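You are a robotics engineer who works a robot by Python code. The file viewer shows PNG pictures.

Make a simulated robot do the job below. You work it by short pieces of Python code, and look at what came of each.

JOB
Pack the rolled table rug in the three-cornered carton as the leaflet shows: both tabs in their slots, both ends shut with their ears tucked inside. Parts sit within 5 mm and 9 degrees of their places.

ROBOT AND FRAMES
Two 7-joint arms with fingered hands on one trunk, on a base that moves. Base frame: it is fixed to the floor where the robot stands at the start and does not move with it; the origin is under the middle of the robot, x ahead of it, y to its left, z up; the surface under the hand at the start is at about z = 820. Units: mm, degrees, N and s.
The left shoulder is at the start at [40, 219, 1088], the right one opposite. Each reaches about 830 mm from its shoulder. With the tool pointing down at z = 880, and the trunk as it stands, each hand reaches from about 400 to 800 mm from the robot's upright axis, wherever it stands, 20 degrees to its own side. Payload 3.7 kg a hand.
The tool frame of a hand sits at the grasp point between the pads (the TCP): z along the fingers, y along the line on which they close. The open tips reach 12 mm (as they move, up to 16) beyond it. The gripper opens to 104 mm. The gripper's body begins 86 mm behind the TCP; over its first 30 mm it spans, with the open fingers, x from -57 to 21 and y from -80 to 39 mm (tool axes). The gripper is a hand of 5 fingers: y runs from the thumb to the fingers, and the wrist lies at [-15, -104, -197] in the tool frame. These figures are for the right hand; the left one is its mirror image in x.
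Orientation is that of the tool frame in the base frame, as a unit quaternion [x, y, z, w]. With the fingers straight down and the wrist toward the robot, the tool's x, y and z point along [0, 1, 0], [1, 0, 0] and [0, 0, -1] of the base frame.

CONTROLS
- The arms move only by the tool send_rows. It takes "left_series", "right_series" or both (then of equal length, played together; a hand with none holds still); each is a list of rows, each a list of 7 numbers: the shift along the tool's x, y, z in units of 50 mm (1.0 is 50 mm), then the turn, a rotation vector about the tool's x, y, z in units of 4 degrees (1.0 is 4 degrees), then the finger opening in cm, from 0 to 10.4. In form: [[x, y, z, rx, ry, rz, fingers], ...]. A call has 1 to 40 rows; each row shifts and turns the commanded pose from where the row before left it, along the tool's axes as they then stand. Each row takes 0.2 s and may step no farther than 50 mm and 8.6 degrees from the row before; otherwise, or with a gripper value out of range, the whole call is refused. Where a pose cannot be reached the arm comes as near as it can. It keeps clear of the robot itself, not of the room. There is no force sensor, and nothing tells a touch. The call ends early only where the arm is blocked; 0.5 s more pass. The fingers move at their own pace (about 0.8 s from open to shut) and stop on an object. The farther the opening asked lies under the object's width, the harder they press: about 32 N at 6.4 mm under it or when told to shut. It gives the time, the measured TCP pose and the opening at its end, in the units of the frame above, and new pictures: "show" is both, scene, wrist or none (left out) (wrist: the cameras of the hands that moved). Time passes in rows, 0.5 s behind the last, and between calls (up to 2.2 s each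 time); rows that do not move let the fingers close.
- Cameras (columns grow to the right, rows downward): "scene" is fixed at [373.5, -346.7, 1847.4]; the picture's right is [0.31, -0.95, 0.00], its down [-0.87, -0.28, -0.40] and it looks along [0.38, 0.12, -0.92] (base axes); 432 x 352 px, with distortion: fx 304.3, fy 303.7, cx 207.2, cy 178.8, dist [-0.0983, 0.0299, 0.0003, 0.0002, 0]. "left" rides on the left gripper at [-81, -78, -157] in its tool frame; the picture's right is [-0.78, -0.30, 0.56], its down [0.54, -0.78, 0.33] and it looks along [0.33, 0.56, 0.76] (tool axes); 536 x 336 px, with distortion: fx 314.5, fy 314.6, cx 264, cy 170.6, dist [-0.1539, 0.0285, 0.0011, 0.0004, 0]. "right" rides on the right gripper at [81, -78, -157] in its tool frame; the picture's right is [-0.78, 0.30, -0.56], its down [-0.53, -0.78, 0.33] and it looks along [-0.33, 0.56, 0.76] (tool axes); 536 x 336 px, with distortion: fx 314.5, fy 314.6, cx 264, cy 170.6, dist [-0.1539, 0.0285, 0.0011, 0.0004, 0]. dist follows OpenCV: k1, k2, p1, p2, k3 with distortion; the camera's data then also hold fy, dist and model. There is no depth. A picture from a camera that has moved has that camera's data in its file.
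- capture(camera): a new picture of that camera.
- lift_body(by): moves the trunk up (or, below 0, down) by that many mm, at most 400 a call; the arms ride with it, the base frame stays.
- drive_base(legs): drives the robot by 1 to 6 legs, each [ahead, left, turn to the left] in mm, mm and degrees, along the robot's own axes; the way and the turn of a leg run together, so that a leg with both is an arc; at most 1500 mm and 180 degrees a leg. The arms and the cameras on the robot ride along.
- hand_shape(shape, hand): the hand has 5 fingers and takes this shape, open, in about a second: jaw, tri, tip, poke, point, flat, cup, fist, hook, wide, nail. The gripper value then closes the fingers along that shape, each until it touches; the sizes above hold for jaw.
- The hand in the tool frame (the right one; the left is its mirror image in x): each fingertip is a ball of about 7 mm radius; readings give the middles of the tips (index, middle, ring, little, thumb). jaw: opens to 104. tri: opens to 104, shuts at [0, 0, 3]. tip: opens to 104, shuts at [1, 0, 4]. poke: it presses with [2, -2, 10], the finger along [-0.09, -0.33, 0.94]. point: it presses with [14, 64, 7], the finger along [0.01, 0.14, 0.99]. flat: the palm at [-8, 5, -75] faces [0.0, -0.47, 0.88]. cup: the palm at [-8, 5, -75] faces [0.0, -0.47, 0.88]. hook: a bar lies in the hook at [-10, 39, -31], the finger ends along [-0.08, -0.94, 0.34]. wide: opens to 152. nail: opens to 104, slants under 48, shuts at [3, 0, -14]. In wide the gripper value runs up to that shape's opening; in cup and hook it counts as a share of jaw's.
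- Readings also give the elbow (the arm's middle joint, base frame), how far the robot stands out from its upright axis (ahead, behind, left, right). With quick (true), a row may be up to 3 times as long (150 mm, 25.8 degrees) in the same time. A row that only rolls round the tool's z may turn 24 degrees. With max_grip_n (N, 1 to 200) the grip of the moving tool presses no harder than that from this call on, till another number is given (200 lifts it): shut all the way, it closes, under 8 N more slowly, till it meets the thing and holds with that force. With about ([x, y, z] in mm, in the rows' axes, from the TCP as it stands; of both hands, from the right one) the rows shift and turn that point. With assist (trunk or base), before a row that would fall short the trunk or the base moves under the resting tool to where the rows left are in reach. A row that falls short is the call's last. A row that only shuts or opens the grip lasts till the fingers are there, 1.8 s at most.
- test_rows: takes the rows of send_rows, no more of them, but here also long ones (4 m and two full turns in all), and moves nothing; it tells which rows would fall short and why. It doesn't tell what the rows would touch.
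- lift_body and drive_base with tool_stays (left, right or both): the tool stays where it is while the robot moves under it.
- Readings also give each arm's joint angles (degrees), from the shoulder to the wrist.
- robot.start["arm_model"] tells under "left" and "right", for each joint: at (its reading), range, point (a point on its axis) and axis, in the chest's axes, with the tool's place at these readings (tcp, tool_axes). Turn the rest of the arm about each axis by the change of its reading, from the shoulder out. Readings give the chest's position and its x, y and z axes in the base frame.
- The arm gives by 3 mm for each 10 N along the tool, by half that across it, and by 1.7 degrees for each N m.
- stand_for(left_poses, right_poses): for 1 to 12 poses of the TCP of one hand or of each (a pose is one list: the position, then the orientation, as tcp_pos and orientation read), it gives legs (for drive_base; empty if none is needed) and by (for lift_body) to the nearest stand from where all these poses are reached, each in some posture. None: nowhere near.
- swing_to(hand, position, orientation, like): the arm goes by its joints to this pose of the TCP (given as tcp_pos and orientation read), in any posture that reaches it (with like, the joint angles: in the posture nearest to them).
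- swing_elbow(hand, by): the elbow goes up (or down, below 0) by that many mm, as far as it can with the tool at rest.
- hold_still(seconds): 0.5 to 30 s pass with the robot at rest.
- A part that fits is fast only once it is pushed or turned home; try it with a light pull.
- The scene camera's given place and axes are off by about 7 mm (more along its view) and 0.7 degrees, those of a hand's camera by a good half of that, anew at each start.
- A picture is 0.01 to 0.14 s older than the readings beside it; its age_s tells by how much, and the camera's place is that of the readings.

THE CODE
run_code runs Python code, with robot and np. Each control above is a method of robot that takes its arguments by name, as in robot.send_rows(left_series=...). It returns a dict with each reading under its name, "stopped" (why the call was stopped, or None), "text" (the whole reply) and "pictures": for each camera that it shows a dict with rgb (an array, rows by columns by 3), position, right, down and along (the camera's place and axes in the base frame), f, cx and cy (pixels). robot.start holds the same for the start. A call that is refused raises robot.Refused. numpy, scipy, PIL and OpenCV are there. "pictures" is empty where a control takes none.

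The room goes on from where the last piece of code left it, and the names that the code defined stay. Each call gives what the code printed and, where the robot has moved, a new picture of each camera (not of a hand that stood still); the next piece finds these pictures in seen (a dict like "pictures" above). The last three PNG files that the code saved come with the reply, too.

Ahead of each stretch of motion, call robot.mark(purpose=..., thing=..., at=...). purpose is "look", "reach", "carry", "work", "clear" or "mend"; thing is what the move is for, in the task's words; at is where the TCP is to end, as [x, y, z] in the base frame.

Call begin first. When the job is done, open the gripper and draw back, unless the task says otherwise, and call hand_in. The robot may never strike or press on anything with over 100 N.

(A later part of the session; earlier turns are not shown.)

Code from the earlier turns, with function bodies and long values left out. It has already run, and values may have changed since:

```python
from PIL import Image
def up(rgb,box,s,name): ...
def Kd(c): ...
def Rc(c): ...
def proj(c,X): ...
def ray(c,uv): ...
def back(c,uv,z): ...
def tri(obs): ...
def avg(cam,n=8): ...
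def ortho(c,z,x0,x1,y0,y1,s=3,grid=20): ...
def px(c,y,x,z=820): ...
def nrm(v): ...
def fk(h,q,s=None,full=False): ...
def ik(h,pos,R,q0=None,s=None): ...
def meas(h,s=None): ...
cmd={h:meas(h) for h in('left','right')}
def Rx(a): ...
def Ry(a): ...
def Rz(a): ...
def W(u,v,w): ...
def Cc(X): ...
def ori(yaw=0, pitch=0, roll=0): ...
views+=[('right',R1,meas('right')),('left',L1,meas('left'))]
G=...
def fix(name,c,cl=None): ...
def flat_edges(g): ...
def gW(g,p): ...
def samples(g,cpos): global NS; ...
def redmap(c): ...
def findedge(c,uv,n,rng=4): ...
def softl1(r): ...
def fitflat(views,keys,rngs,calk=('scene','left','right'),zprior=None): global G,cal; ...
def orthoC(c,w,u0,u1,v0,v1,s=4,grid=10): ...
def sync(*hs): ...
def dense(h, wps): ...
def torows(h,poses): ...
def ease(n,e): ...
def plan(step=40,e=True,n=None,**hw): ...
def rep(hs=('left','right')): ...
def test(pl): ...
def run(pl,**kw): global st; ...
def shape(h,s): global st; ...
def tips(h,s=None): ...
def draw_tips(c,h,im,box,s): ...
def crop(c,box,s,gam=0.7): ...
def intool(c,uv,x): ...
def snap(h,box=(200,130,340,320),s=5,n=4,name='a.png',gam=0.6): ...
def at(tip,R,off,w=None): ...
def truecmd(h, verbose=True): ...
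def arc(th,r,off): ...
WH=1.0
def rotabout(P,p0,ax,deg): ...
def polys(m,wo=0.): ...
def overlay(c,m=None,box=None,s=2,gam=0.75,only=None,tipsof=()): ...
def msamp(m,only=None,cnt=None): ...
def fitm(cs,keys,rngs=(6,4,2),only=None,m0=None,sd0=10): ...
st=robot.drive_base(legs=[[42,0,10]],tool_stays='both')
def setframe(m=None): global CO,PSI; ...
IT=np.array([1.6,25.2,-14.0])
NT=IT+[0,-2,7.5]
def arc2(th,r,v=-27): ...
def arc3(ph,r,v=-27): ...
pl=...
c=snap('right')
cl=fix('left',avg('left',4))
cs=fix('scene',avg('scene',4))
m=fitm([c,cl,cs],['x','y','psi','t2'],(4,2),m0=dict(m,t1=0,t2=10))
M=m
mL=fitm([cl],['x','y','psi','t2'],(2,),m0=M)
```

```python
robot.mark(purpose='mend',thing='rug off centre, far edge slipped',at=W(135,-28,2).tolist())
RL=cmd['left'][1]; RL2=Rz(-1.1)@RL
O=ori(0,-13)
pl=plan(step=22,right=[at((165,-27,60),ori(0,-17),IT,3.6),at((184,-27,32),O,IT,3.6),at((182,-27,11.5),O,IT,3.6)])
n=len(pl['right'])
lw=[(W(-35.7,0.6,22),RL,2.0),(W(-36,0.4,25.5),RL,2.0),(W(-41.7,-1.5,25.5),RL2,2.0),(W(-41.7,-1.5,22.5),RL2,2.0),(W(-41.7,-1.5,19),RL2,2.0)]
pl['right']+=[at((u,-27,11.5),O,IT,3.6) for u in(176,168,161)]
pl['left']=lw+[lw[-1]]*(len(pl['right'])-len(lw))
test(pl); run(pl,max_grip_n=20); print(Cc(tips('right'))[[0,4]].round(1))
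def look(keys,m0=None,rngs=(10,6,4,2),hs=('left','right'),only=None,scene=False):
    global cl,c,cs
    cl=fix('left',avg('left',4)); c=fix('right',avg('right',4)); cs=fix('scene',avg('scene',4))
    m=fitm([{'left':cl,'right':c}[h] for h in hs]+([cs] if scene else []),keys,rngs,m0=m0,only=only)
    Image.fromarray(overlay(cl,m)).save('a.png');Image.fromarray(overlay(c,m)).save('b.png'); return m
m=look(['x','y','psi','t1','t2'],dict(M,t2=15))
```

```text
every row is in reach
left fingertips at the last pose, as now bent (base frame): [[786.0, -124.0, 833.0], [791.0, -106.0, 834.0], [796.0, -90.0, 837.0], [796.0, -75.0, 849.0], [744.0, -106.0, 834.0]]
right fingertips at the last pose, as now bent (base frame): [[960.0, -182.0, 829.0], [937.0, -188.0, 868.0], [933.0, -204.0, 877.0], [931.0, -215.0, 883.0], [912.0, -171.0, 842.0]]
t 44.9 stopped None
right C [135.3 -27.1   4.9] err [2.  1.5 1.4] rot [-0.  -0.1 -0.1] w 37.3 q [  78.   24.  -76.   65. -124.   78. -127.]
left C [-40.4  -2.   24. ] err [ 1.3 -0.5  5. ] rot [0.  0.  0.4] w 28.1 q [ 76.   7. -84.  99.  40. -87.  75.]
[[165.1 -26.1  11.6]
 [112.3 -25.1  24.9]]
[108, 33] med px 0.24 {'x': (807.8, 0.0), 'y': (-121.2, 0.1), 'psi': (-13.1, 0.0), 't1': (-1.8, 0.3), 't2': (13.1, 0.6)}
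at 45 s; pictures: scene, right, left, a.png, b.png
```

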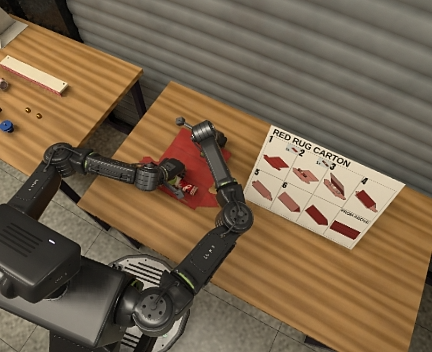

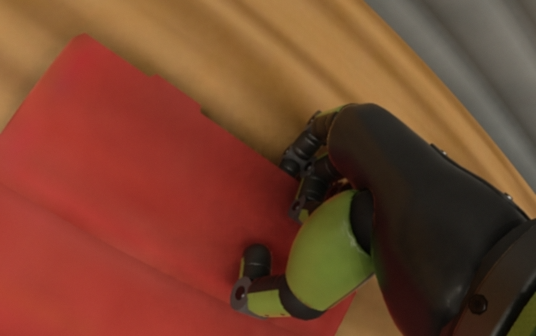

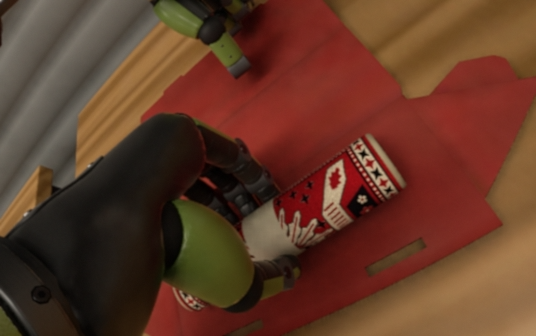

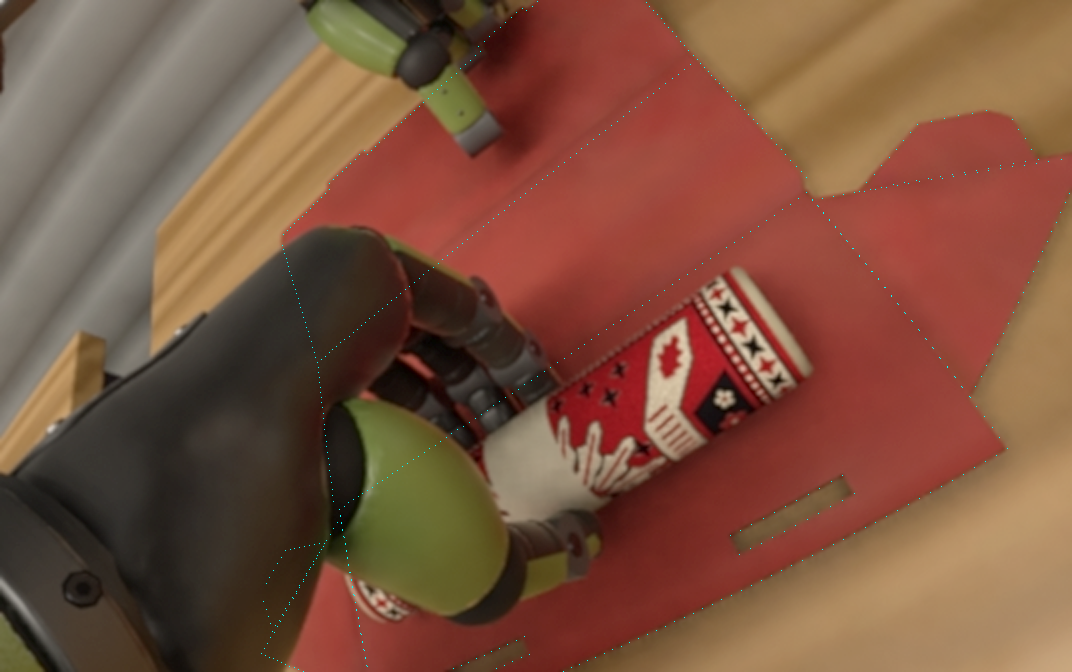

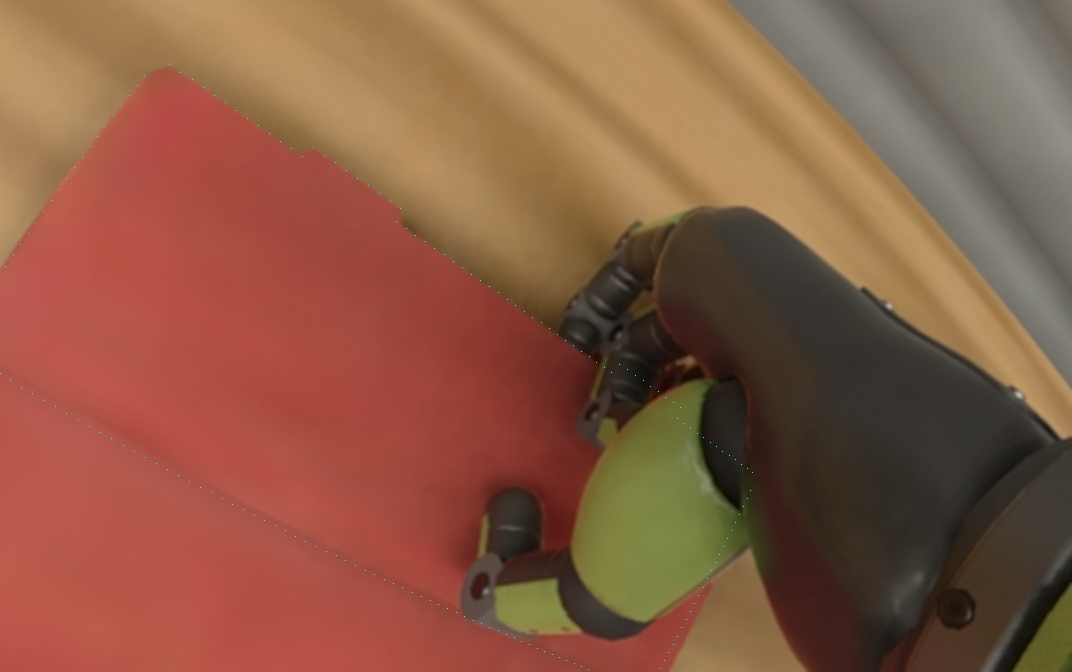

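```python
M=dict(m,t1=0,t2=11)
robot.mark(purpose='work',thing='long wall and lid of the carton',at=W(105,-27,55).tolist())
def arc4(a,r,v=-27): a=np.radians(a); return (82.4+r*np.cos(a),v,1+r*np.sin(a))
pl={'right':[at(arc4(a,r),ori(0,p),IT,3.6) for a,r,p in[(11,80,-14),(16,80,-16),(22,79.5,-18),(28,79,-19),(34,78,-19),(40,77,-19),(44,76.5,-19)]]}
run(pl); print(Cc(tips('right'))[[0,4]].round(1))
for t1 in(0,12):
    m=look(['x','y','psi','t1','t2'],dict(M,t1=t1,t2=50-2*t1))
```

```text
t 46.8 stopped None
right C [112.2 -30.3  50.6] err [ 3.2 -1.7  1.5] rot [-0.3 -0.3 -0.4] w 38.0 q [  82.   24.  -74.   66. -117.   88. -128.]
[[141.3 -30.3  55.1]
 [ 91.4 -28.1  72.9]]
[107, 35] med px 0.28 {'x': (799.4, 0.1), 'y': (-119.2, 0.1), 'psi': (-14.2, 0.0), 't1': (8.6, 0.1), 't2': (23.2, 0.3)}
[46, 15] med px 0.38 {'x': (810.7, 0.2), 'y': (-125.0, 0.1), 'psi': (-11.6, 0.1), 't1': (9.7, 0.3), 't2': (16.4, 0.8)}
at 47 s; pictures: scene, right, a.png, b.png
```

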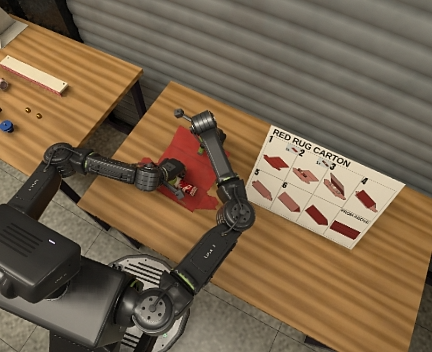

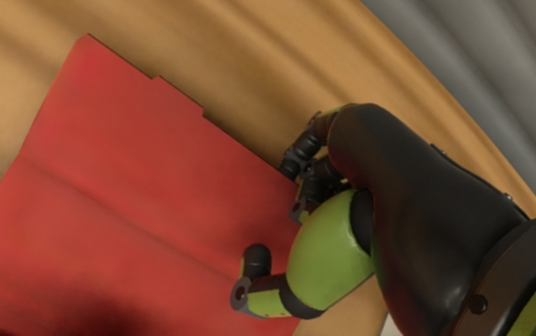

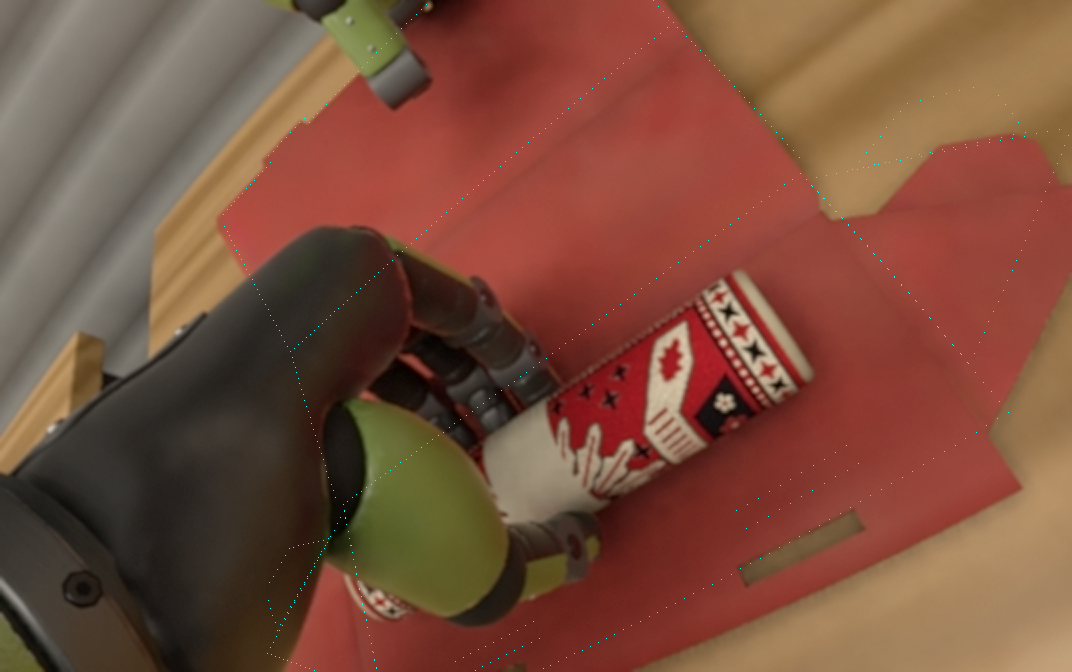

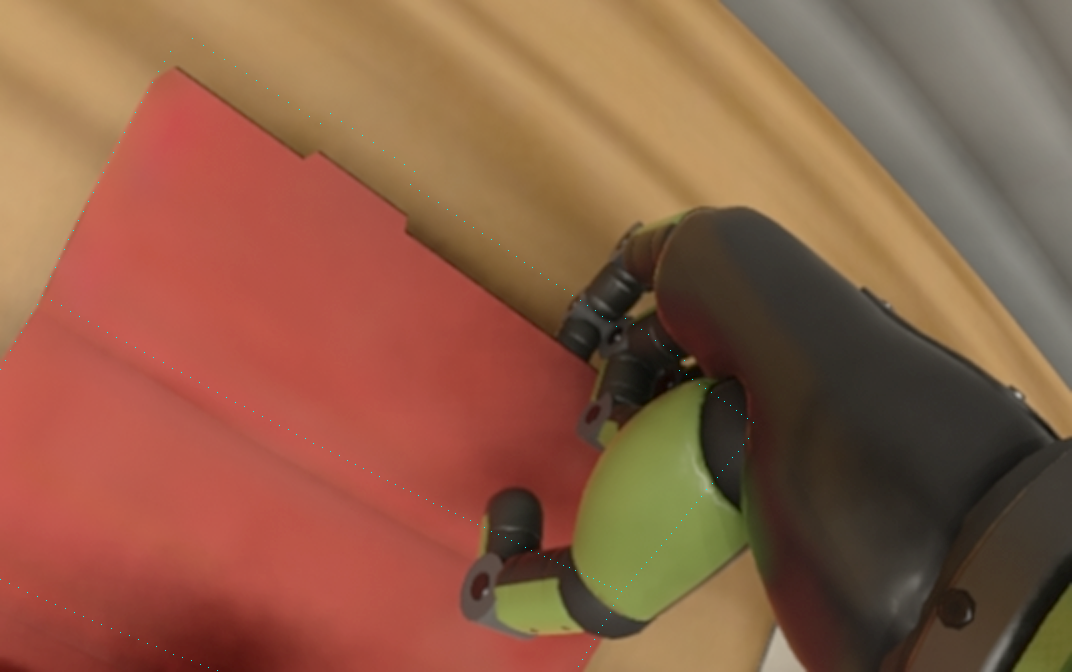

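```python
m=fitm([cl,c],['x','y','psi','t1','t2'],(6,4,2),m0=dict(M,x=799.4,y=-119.2,psi=-14.2,t1=8.6,t2=23.2))
mL=fitm([cl],['x','y','psi','t1','t2','pitch','z'],(4,2),m0=m)
M=m; setframe(); rep(); print(st['right_fingertips'],st['left_fingertips'])
box=np.array((250,100,350,230))
a=crop(c,box,7,0.5); b=crop(views[8][1],box,7,0.5)
Image.fromarray(np.hstack([a,b])).save('a.png')
p,R=meas('right'); print(((polys(M)['lid'][[5,6,7]]-p)@R).round(1))
Image.fromarray(overlay(cl,mL)).save('b.png')
```

```text
[107, 29] med px 0.29 {'x': (799.5, 0.1), 'y': (-119.2, 0.1), 'psi': (-14.2, 0.0), 't1': (8.6, 0.1), 't2': (23.3, 0.3)}
[108] med px 0.2 {'x': (799.8, 0.1), 'y': (-119.6, 0.1), 'psi': (-14.4, 0.1), 't1': (5.4, 1.0), 't2': (29.1, 1.8), 'pitch': (-0.9, 0.4), 'z': (817.6, 0.2)}
left C [-31.   -1.2  23. ] err [ 1.1 -0.6  4. ] rot [0. 0. 0.] w 28.2 q [ 76.   7. -84.  99.  41. -87.  75.]
right C [122.4 -26.3  50.6] err [ 3.2 -1.7  1.5] rot [-0.3 -0.3 -0.4] w 38.0 q [  82.   24.  -74.   66. -117.   88. -128.]
[[0.2, 26.1, -13.6], [-9.0, -3.9, -48.2], [-25.4, -6.9, -54.9], [-36.4, -8.2, -61.2], [1.9, -26.9, -14.4]] [[-6.4, 20.1, 3.7], [10.9, 20.1, 2.5], [26.8, 20.6, 0.1], [43.3, 18.0, -11.6], [0.4, -24.8, 3.0]]
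[[-15.2  30.9 -21. ]
 [-14.1  28.5 -18.1]
 [ 65.9  29.3 -18.9]]
at 47 s; pictures: a.png, b.png
```

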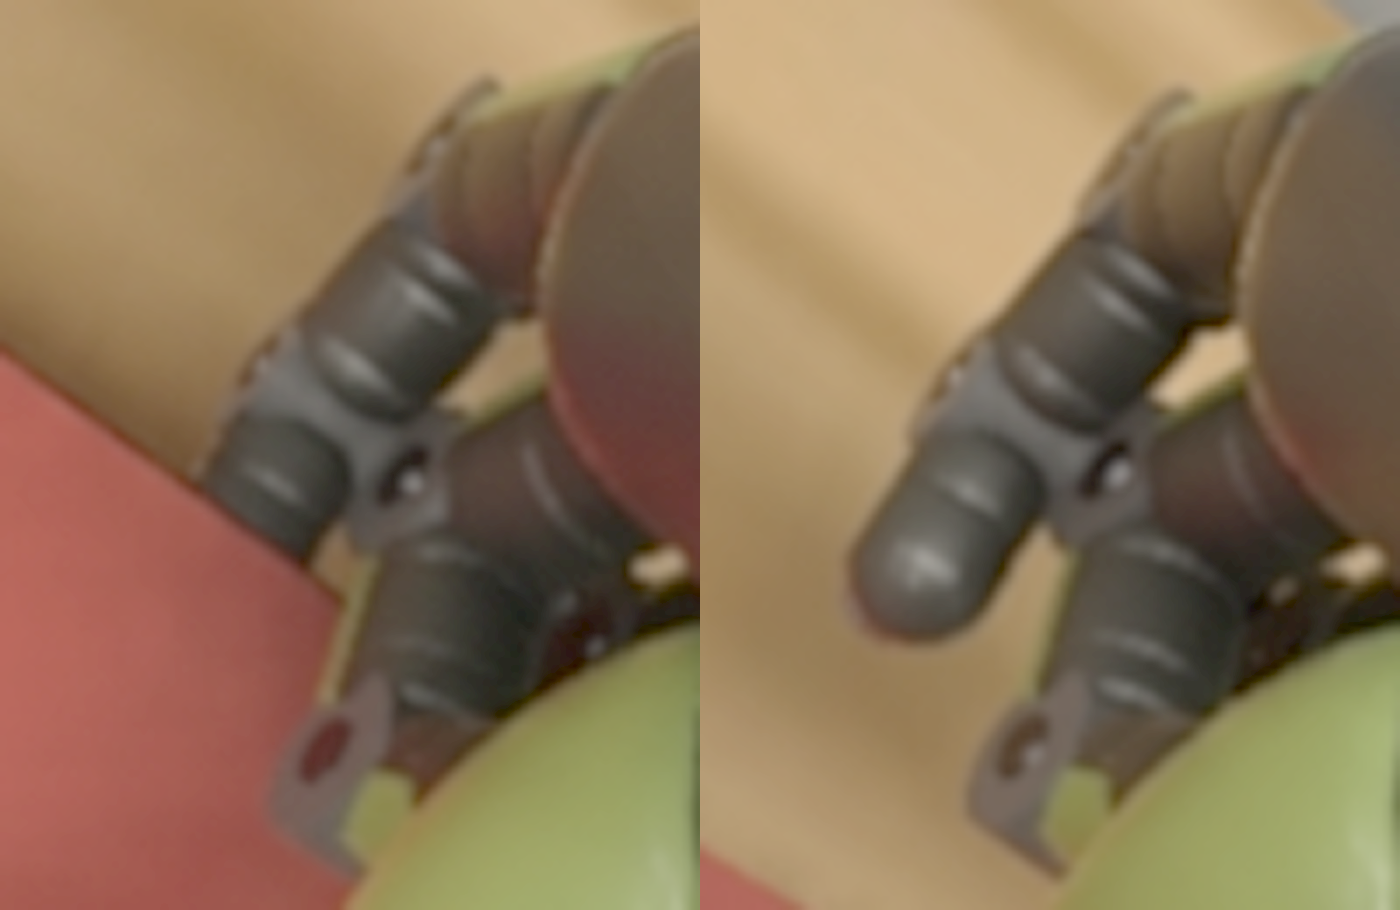

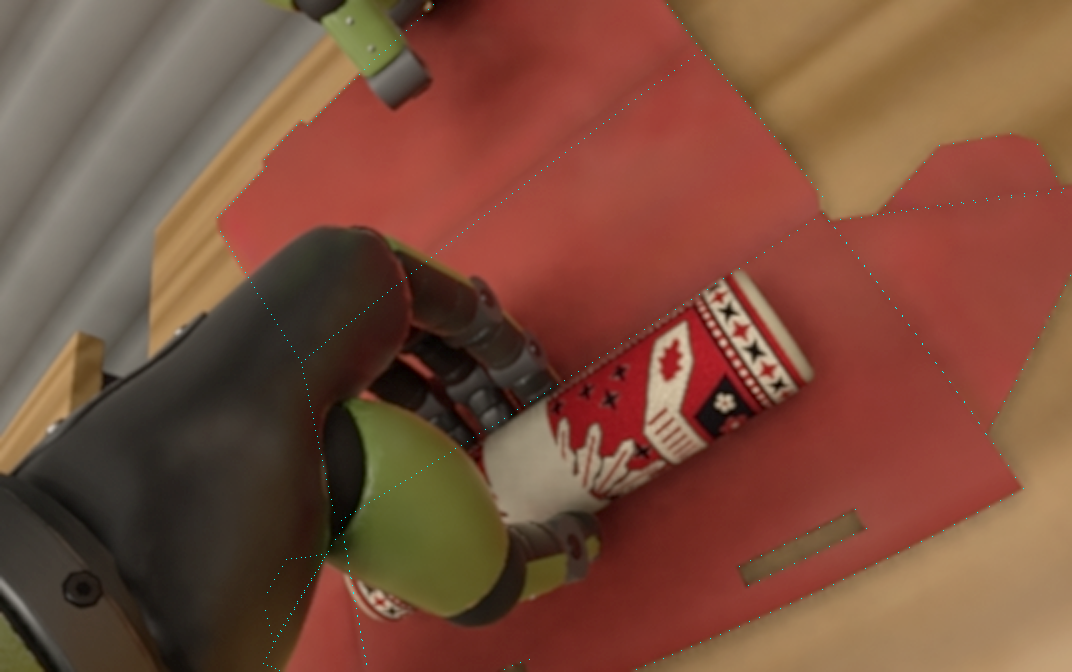

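```python
def edge(t1,t2,d=None,n=0.):
    a=np.radians(t1); b=np.radians(t1+t2); d=G['A2'] if d is None else d
    return np.array([G['A1']*np.cos(a)+d*np.cos(b)+n*np.sin(b),WH+G['A1']*np.sin(a)+d*np.sin(b)-n*np.cos(b)])
EP=np.array([1.6,27,-18.5])
e0=Cc(cmd['right'][0]+cmd['right'][1]@EP); off=e0[[0,2]]-edge(8.6,23.3); print(e0,off)
pL=Cc(cmd['left'][0]); RL=cmd['left'][1]
run({'left':[(W(pL[0],pL[1],w),RL,2.0) for w in(16.5,14)]},max_grip_n=30)
yaw0=1.2
rows=[]
for t1,t2,p,k in[(10.5,25,-17,1),(12.5,29,-13,.9),(14,34,-9,.8),(14.5,40,-5,.7),(14,47,-2,.6),(13,53,-1,.5),(12.5,56,-1,.5)]:
    q=edge(t1,t2)+off*k; rows.append(at((q[0],e0[1],q[1]),ori(yaw0,p),EP,3.6))
pl={'right':rows}; test(pl); run(pl); print(st['right_fingertips'])
m=look(['x','y','psi','t1','t2'],dict(M,t1=12.5,t2=54))
```

```text
[150.73589802 -22.41684862  57.81017625] [-4.6623631  -0.94337193]
t 47.7 stopped None
left C [-31.9  -2.6  22.5] err [ 0.2 -1.9  8.5] rot [-0.1 -0.1  0.2] w 26.9 q [ 76.   7. -84.  98.  40. -87.  75.]
every row is in reach
right fingertips at the last pose, as now bent (base frame): [[901.0, -169.0, 912.0], [870.0, -172.0, 945.0], [863.0, -187.0, 953.0], [860.0, -197.0, 959.0], [850.0, -156.0, 914.0]]
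t 49.6 stopped None
right C [ 85.1 -25.   80.9] err [ 1.6 -0.5  0.6] rot [ 0.1  0.1 -0.2] w 34.2 q [  82.   33.  -76.   95. -131.   88. -109.]
[[1.7, 21.3, -14.9], [-8.9, -3.6, -46.6], [-25.4, -6.9, -54.9], [-36.4, -8.2, -61.2], [1.9, -26.9, -14.4]]
[85, 43] med px 0.3 {'x': (800.9, 0.1), 'y': (-119.1, 0.1), 'psi': (-14.5, 0.0), 't1': (10.1, 0.2), 't2': (67.0, 0.1)}
at 50 s; pictures: scene, right, a.png, b.png
```

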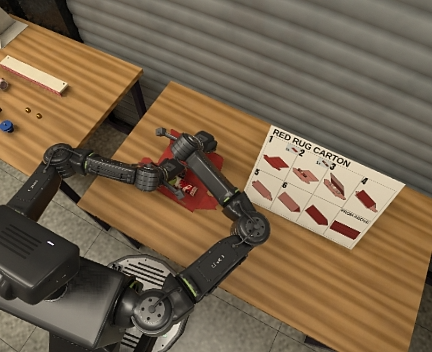

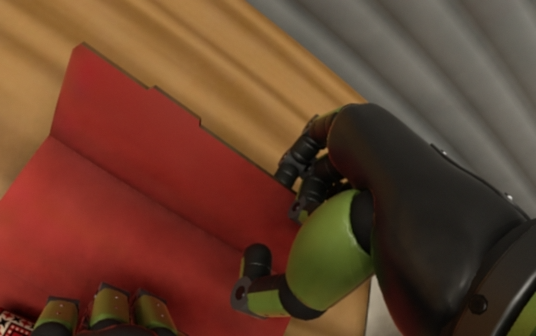

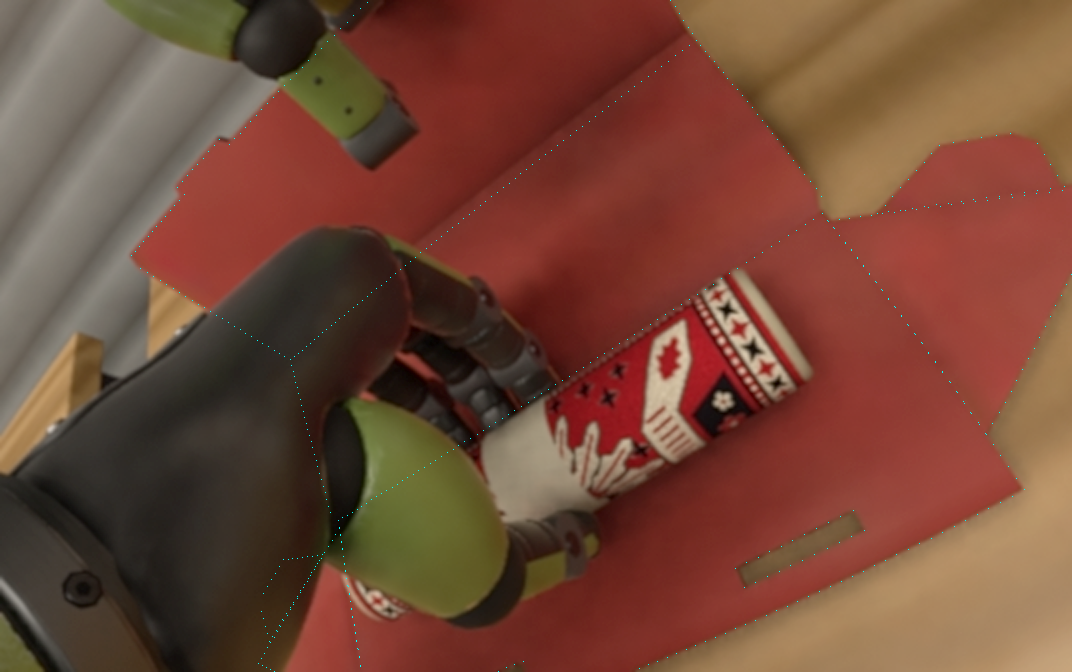

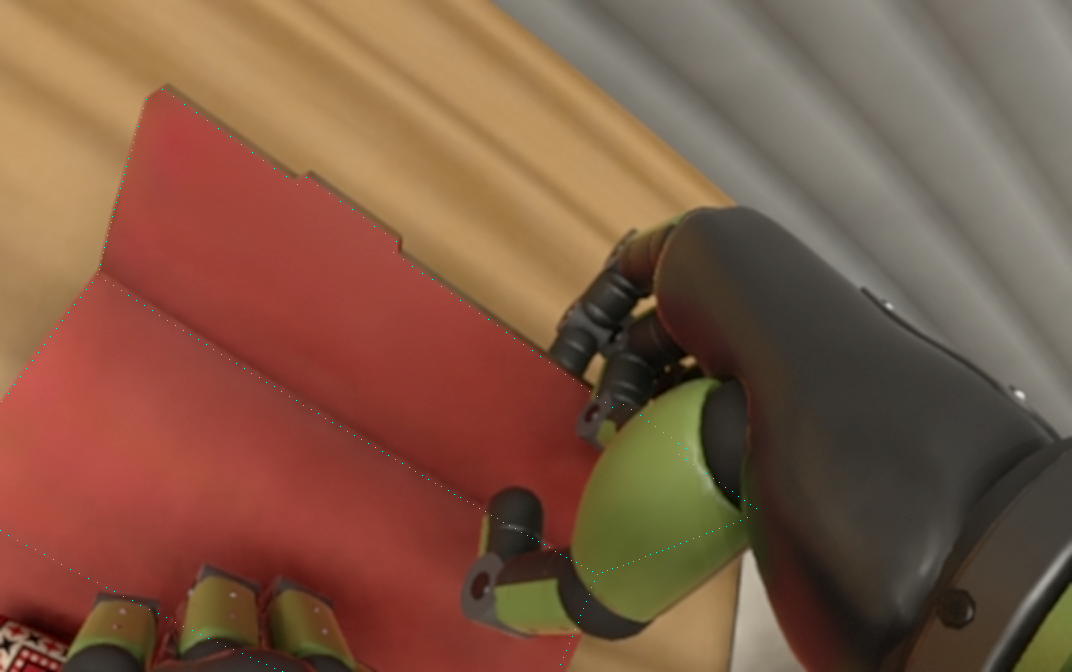

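```python
mR=fitm([c],['x','y','psi','t1','t2'],(4,2),m0=m,sd0=3); mL=fitm([cl],['x','y','psi','t1','t2'],(4,2),m0=m)
M=m; setframe(); rep()
p,R=meas('right'); 
for mm in(m,mR,mL): print(((polys(mm)['lid'][[5,6]]-p)@R).round(1))
box=np.array((250,130,340,240))
a=crop(c,box,8,0.5); b=crop(views[8][1],box,8,0.5)
Image.fromarray(np.hstack([a,b])).save('a.png')
up(cs['rgb'],(110,100,250,230),7,'b.png')
```

```text
[46] med px 0.34 {'x': (801.1, 0.3), 'y': (-119.0, 0.3), 'psi': (-14.5, 0.1), 't1': (10.0, 0.6), 't2': (67.2, 0.4)}
[85] med px 0.23 {'x': (800.9, 0.1), 'y': (-119.1, 0.1), 'psi': (-14.5, 0.1), 't1': (10.9, 0.3), 't2': (65.2, 0.6)}
left C [-33.1  -3.   22.4] err [ 0.3 -1.8  8.4] rot [-0.1 -0.1  0.2] w 26.4 q [ 76.   7. -84.  98.  40. -87.  75.]
right C [ 83.8 -25.   80.9] err [ 1.6 -0.4  0.6] rot [ 0.1  0.1 -0.2] w 34.2 q [  82.   33.  -76.   95. -131.   88. -109.]
[[-16.4  17.7 -22.2]
 [-15.4  17.  -18.5]]
[[-16.2  17.8 -22.1]
 [-15.2  17.  -18.5]]
[[-16.4  19.  -23. ]
 [-15.4  18.2 -19.4]]
at 50 s; pictures: a.png, b.png
```

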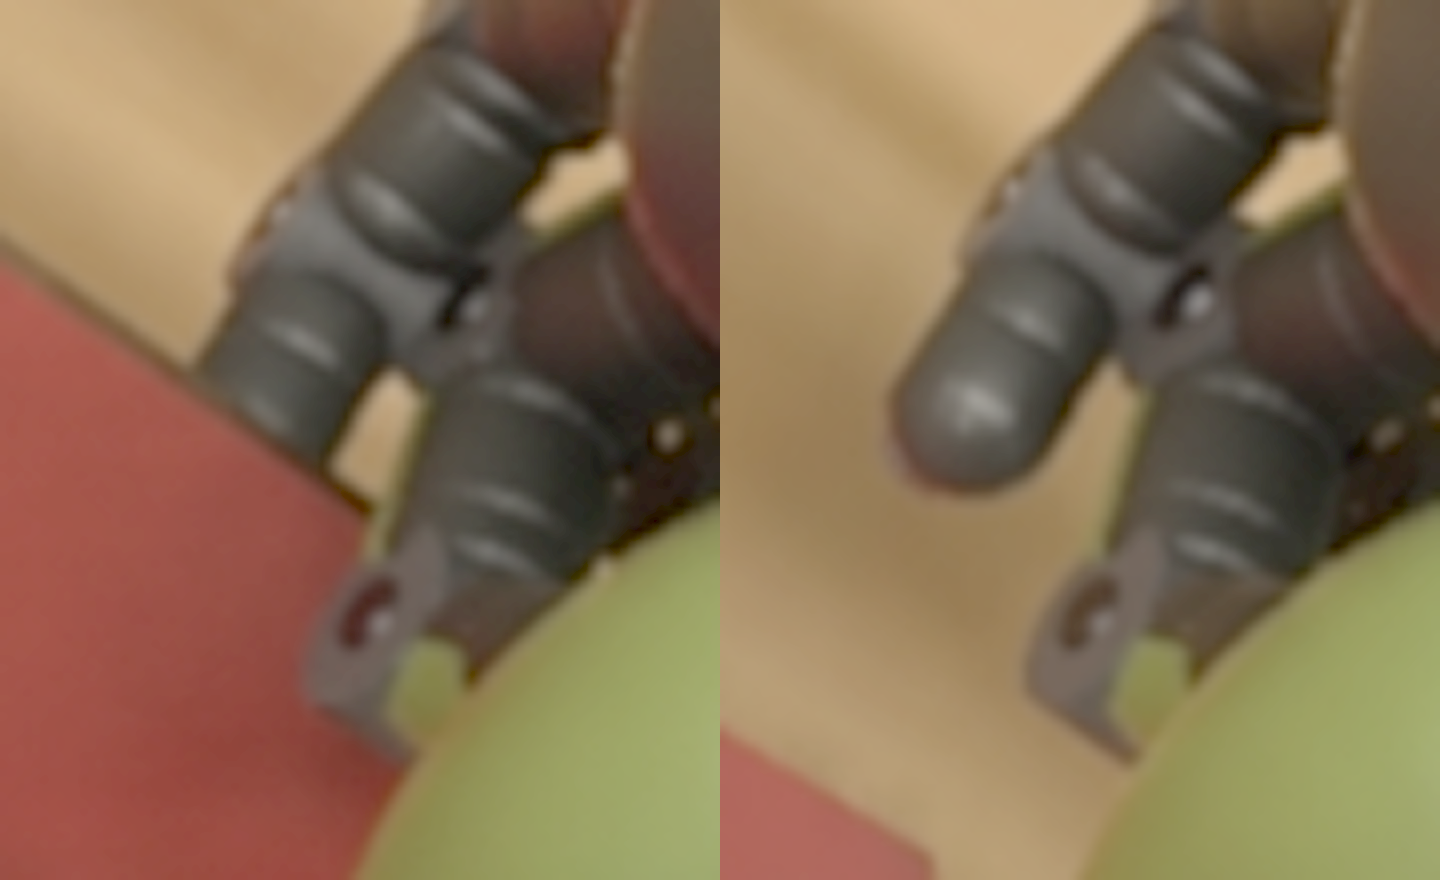

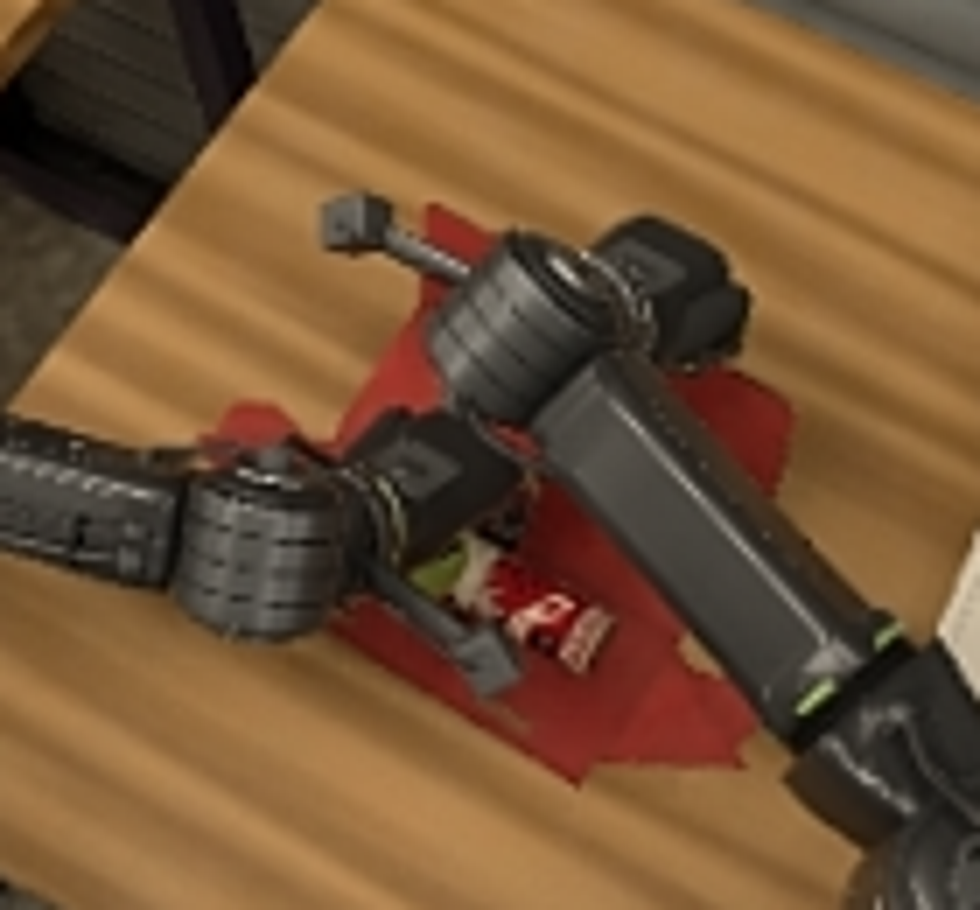

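```python
t0=Cc(cmd['right'][0]+cmd['right'][1]@IT); print(t0); O=cmd['right'][1]
robot.mark(purpose='clear',thing='lid of the carton',at=W(125,-20,130).tolist())
pl=plan(step=14,right=[at((t0[0]+14,t0[1],t0[2]-5),O,IT,3.6),at((t0[0]+28,t0[1],t0[2]-6),O,IT,3.6),at((t0[0]+42,t0[1]+2,t0[2]+35),ori(0,0),IT,3.6)])
run(pl)
m=look(['x','y','psi','t2'],dict(M,t1=0,t2=55),rngs=(16,10,6,4,2))
```

```text
[107.58883804 -22.27039515  93.8279993 ]
t 51.7 stopped None
right C [124.  -24.2 115.3] err [-0.4 -2.3  0.5] rot [ 0.1  0.2 -0.2] w 36.5 q [  86.   30.  -76.   85. -129.   87. -114.]
[114, 52] med px 0.38 {'x': (800.9, 0.1), 'y': (-119.1, 0.1), 'psi': (-14.3, 0.0), 't2': (27.3, 0.1)}
at 52 s; pictures: scene, right, a.png, b.png
```

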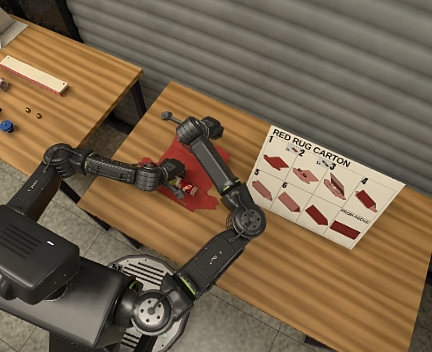

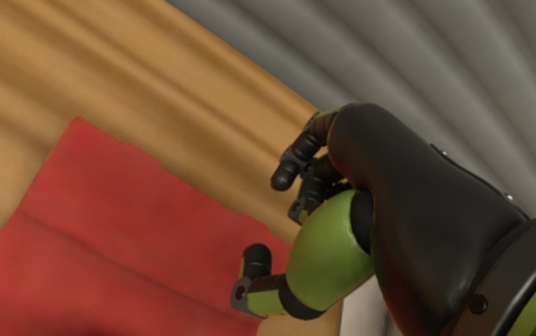

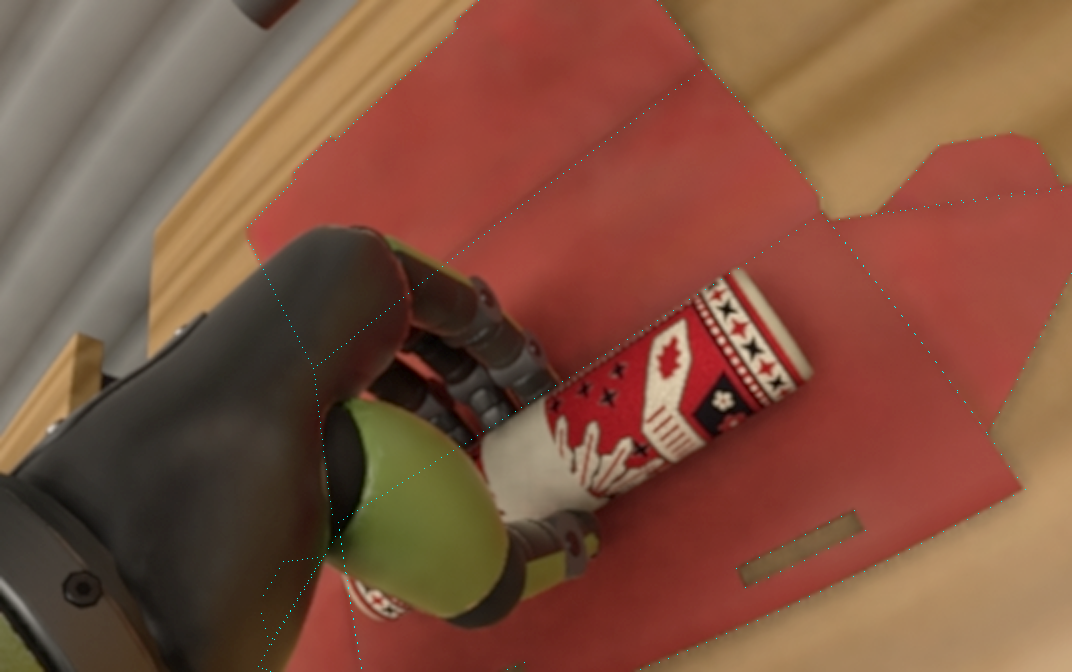

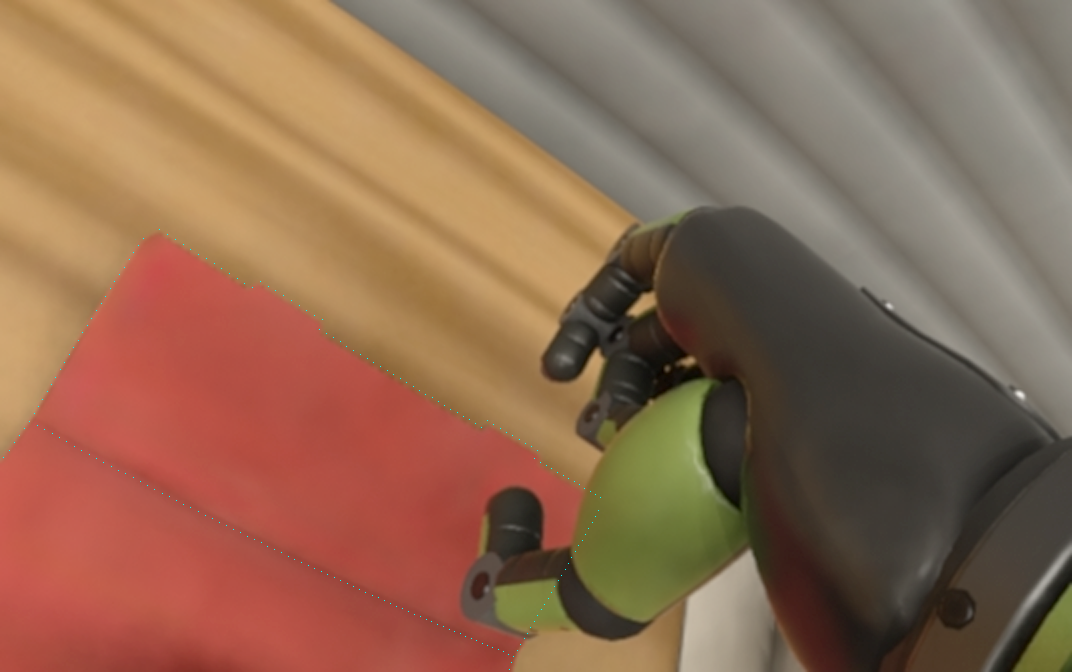

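```python
M=m
for A1 in(83.6,85,86.4):
    F=G['A1']+G['A2']; G['A1']=A1; G['A2']=F-A1
    mm=fitm([cl],['x','y','psi','t2','z'],(2,),m0=M); mr=fitm([c],['x','y','psi','t2','z'],(2,),m0=M)
G['A1']=85.0; G['A2']=F-85.0
mL=fitm([cl],['x','y','psi','t2'],(2,),m0=M); setframe(mL)
print('left TCP in carton frame',Cc(meas('left')[0]).round(1),'cmd',Cc(cmd['left'][0]).round(1))
Image.fromarray(orthoC(cl,19,-90,10,-120,100,5)).save('a.png')
Image.fromarray((255*(orthoC(cl,2,-100,110,-180,30,5)/255.)**0.7).astype(np.uint8)).save('b.png')
```

```text
[114] med px 0.16 {'x': (801.2, 0.1), 'y': (-119.3, 0.1), 'psi': (-14.4, 0.0), 't2': (27.9, 0.2), 'z': (817.1, 0.2)}
[52] med px 0.13 {'x': (799.8, 0.3), 'y': (-119.1, 0.2), 'psi': (-14.3, 0.1), 't2': (27.8, 1.0), 'z': (817.8, 0.6)}
[114] med px 0.16 {'x': (801.2, 0.1), 'y': (-119.3, 0.1), 'psi': (-14.4, 0.0), 't2': (28.4, 0.2), 'z': (817.1, 0.2)}
[53] med px 0.13 {'x': (799.8, 0.3), 'y': (-119.0, 0.2), 'psi': (-14.3, 0.1), 't2': (28.1, 1.0), 'z': (818.2, 0.5)}
[116] med px 0.17 {'x': (801.2, 0.1), 'y': (-119.3, 0.1), 'psi': (-14.4, 0.0), 't2': (29.1, 0.3), 'z': (817.1, 0.2)}
[55] med px 0.09 {'x': (799.7, 0.3), 'y': (-119.0, 0.2), 'psi': (-14.3, 0.1), 't2': (28.4, 1.0), 'z': (818.6, 0.5)}
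[114] med px 0.22 {'x': (801.2, 0.1), 'y': (-119.1, 0.1), 'psi': (-14.4, 0.0), 't2': (27.8, 0.1)}
left TCP in carton frame [-33.4  -3.3  23. ] cmd [-33.7  -1.3  14. ]
at 52 s; pictures: a.png, b.png
```

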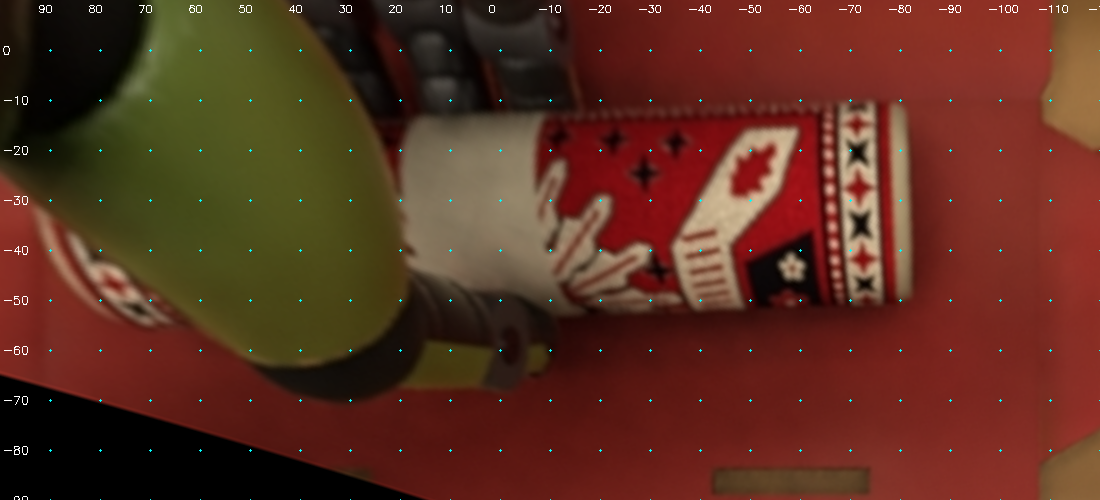

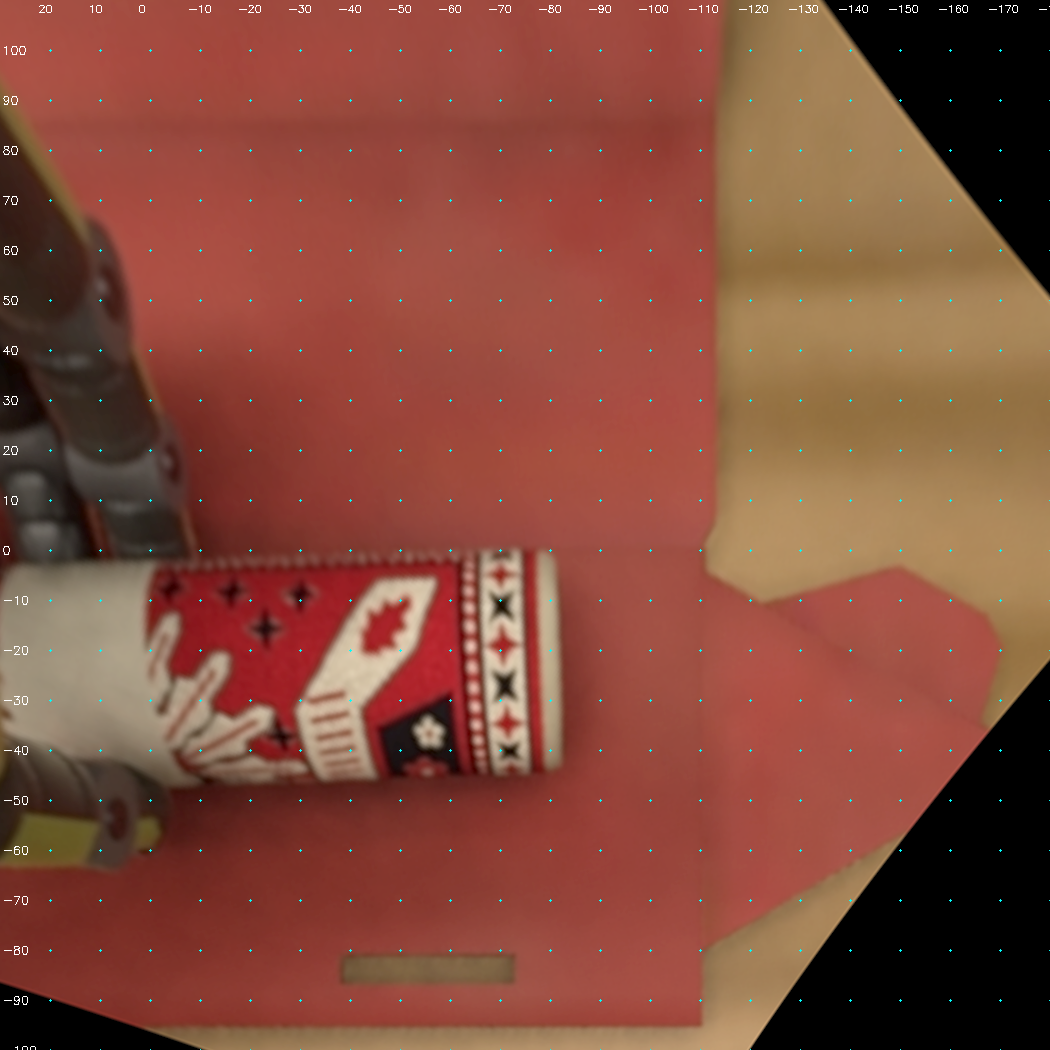

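```python
G['A1']=85.5; G['A2']=F-85.5; M=dict(mL); setframe()
robot.mark(purpose='carry',thing='rolled table rug',at=W(-42.5,-1,23).tolist())
pL=Cc(cmd['left'][0]); RL=cmd['left'][1]; RL2=Rz(-1.85)@RL; u,v=pL[0]-8.9,pL[1]+0.5
run({'left':[(W(pL[0],pL[1],20),RL,2.0),(W(pL[0]-0.5,pL[1],26),RL,2.0),(W(u,v,26),RL2,2.0),(W(u,v,24),RL2,2.0),(W(u,v,22),RL2,2.0)]},max_grip_n=10)
cl=fix('left',avg('left',4)); M=fitm([cl],['x','y','psi','t2'],(3,2),m0=M); setframe()
Image.fromarray(orthoC(cl,19,-90,10,-120,100,5)).save('a.png')
```

```text
t 53.2 stopped None
left C [-42.4  -2.2  23.8] err [ 0.2 -1.4  1.8] rot [-0.1 -0.3  0.2] w 29.5 q [ 75.   8. -84. 101.  40. -87.  75.]
[117] med px 0.15 {'x': (801.0, 0.1), 'y': (-120.9, 0.1), 'psi': (-14.4, 0.0), 't2': (28.3, 0.1)}
at 53 s; pictures: scene, left, a.png
```

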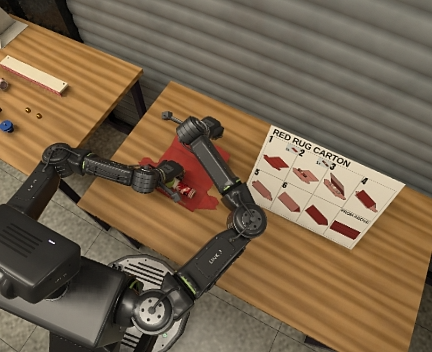

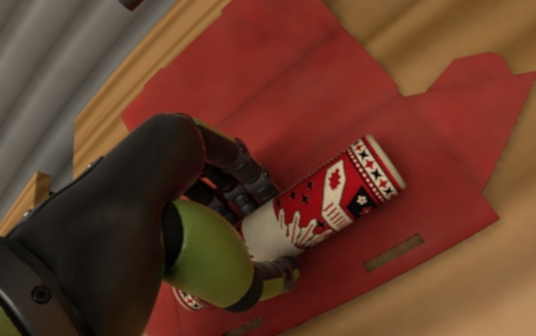

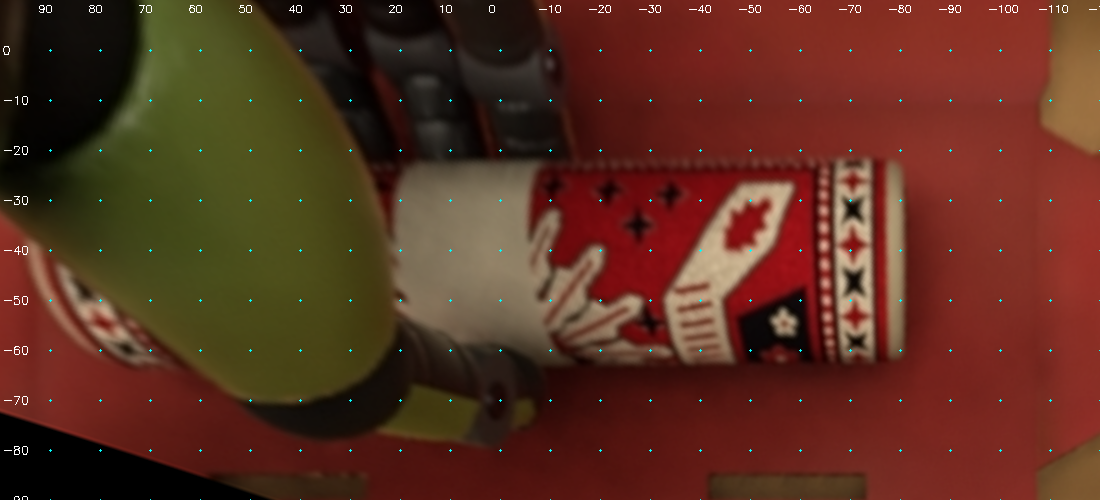

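```python
robot.mark(purpose='clear',thing='rolled table rug',at=W(-42,70,75).tolist())
p,R=cmd['left']; OL=ori(-20,0,-25)
pl={'left':[(p+[0,0,1],R,3.6),(p+[0,0,1.5],R,4.6),(p+[0,0,10],R,5.6),(p+[0,0,28],R,6.4)]}
run(pl)
pl=plan(step=32,left=[(W(-42,50,72),ori(-8,0,-8),8),(W(-42,122,55),OL,9.5)]); test(pl); run(pl)
robot.mark(purpose='reach',thing='left end flap, to hold the carton down',at=W(-41,130,6).tolist())
shape('left','tip'); shape('right','jaw')
m=look(['x','y','psi','t2'],M,rngs=(6,4,2))
```

```text
t 55.5 stopped None
left C [-43.6  -0.8  50.1] err [-0.8 -1.9  0.1] rot [ 0.1 -0.2  0.2] w 64.4 q [ 78.   8. -82. 102.  44. -89.  74.]
every row is in reach
left fingertips at the last pose, as now bent (base frame): [[819.0, -20.0, 872.0], [827.0, -7.0, 865.0], [836.0, 6.0, 861.0], [850.0, 21.0, 866.0], [757.0, 29.0, 870.0]]
t 58.3 stopped None
left C [-43.  123.5  53.8] err [-1.   1.5 -1.2] rot [-0.2 -0.   0.4] w 94.8 q [ 67.  38. -67. 101.  78. -58.  32.]
97.5 [[-1.3, 59.1, 1.9], [10.2, -2.7, -42.7], [24.7, -7.3, -52.1], [37.4, -8.7, -55.5], [0.2, -60.1, 2.0]]
102.3 [[6.4, 57.2, 2.6], [-11.5, 53.7, 4.8], [-27.6, 50.5, 2.4], [-44.0, 47.3, -14.4], [0.1, -59.6, 2.7]]
[176, 51] med px 0.36 {'x': (800.7, 0.0), 'y': (-120.3, 0.1), 'psi': (-14.3, 0.0), 't2': (27.2, 0.2)}
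at 60 s; pictures: scene, right, left, a.png, b.png
```

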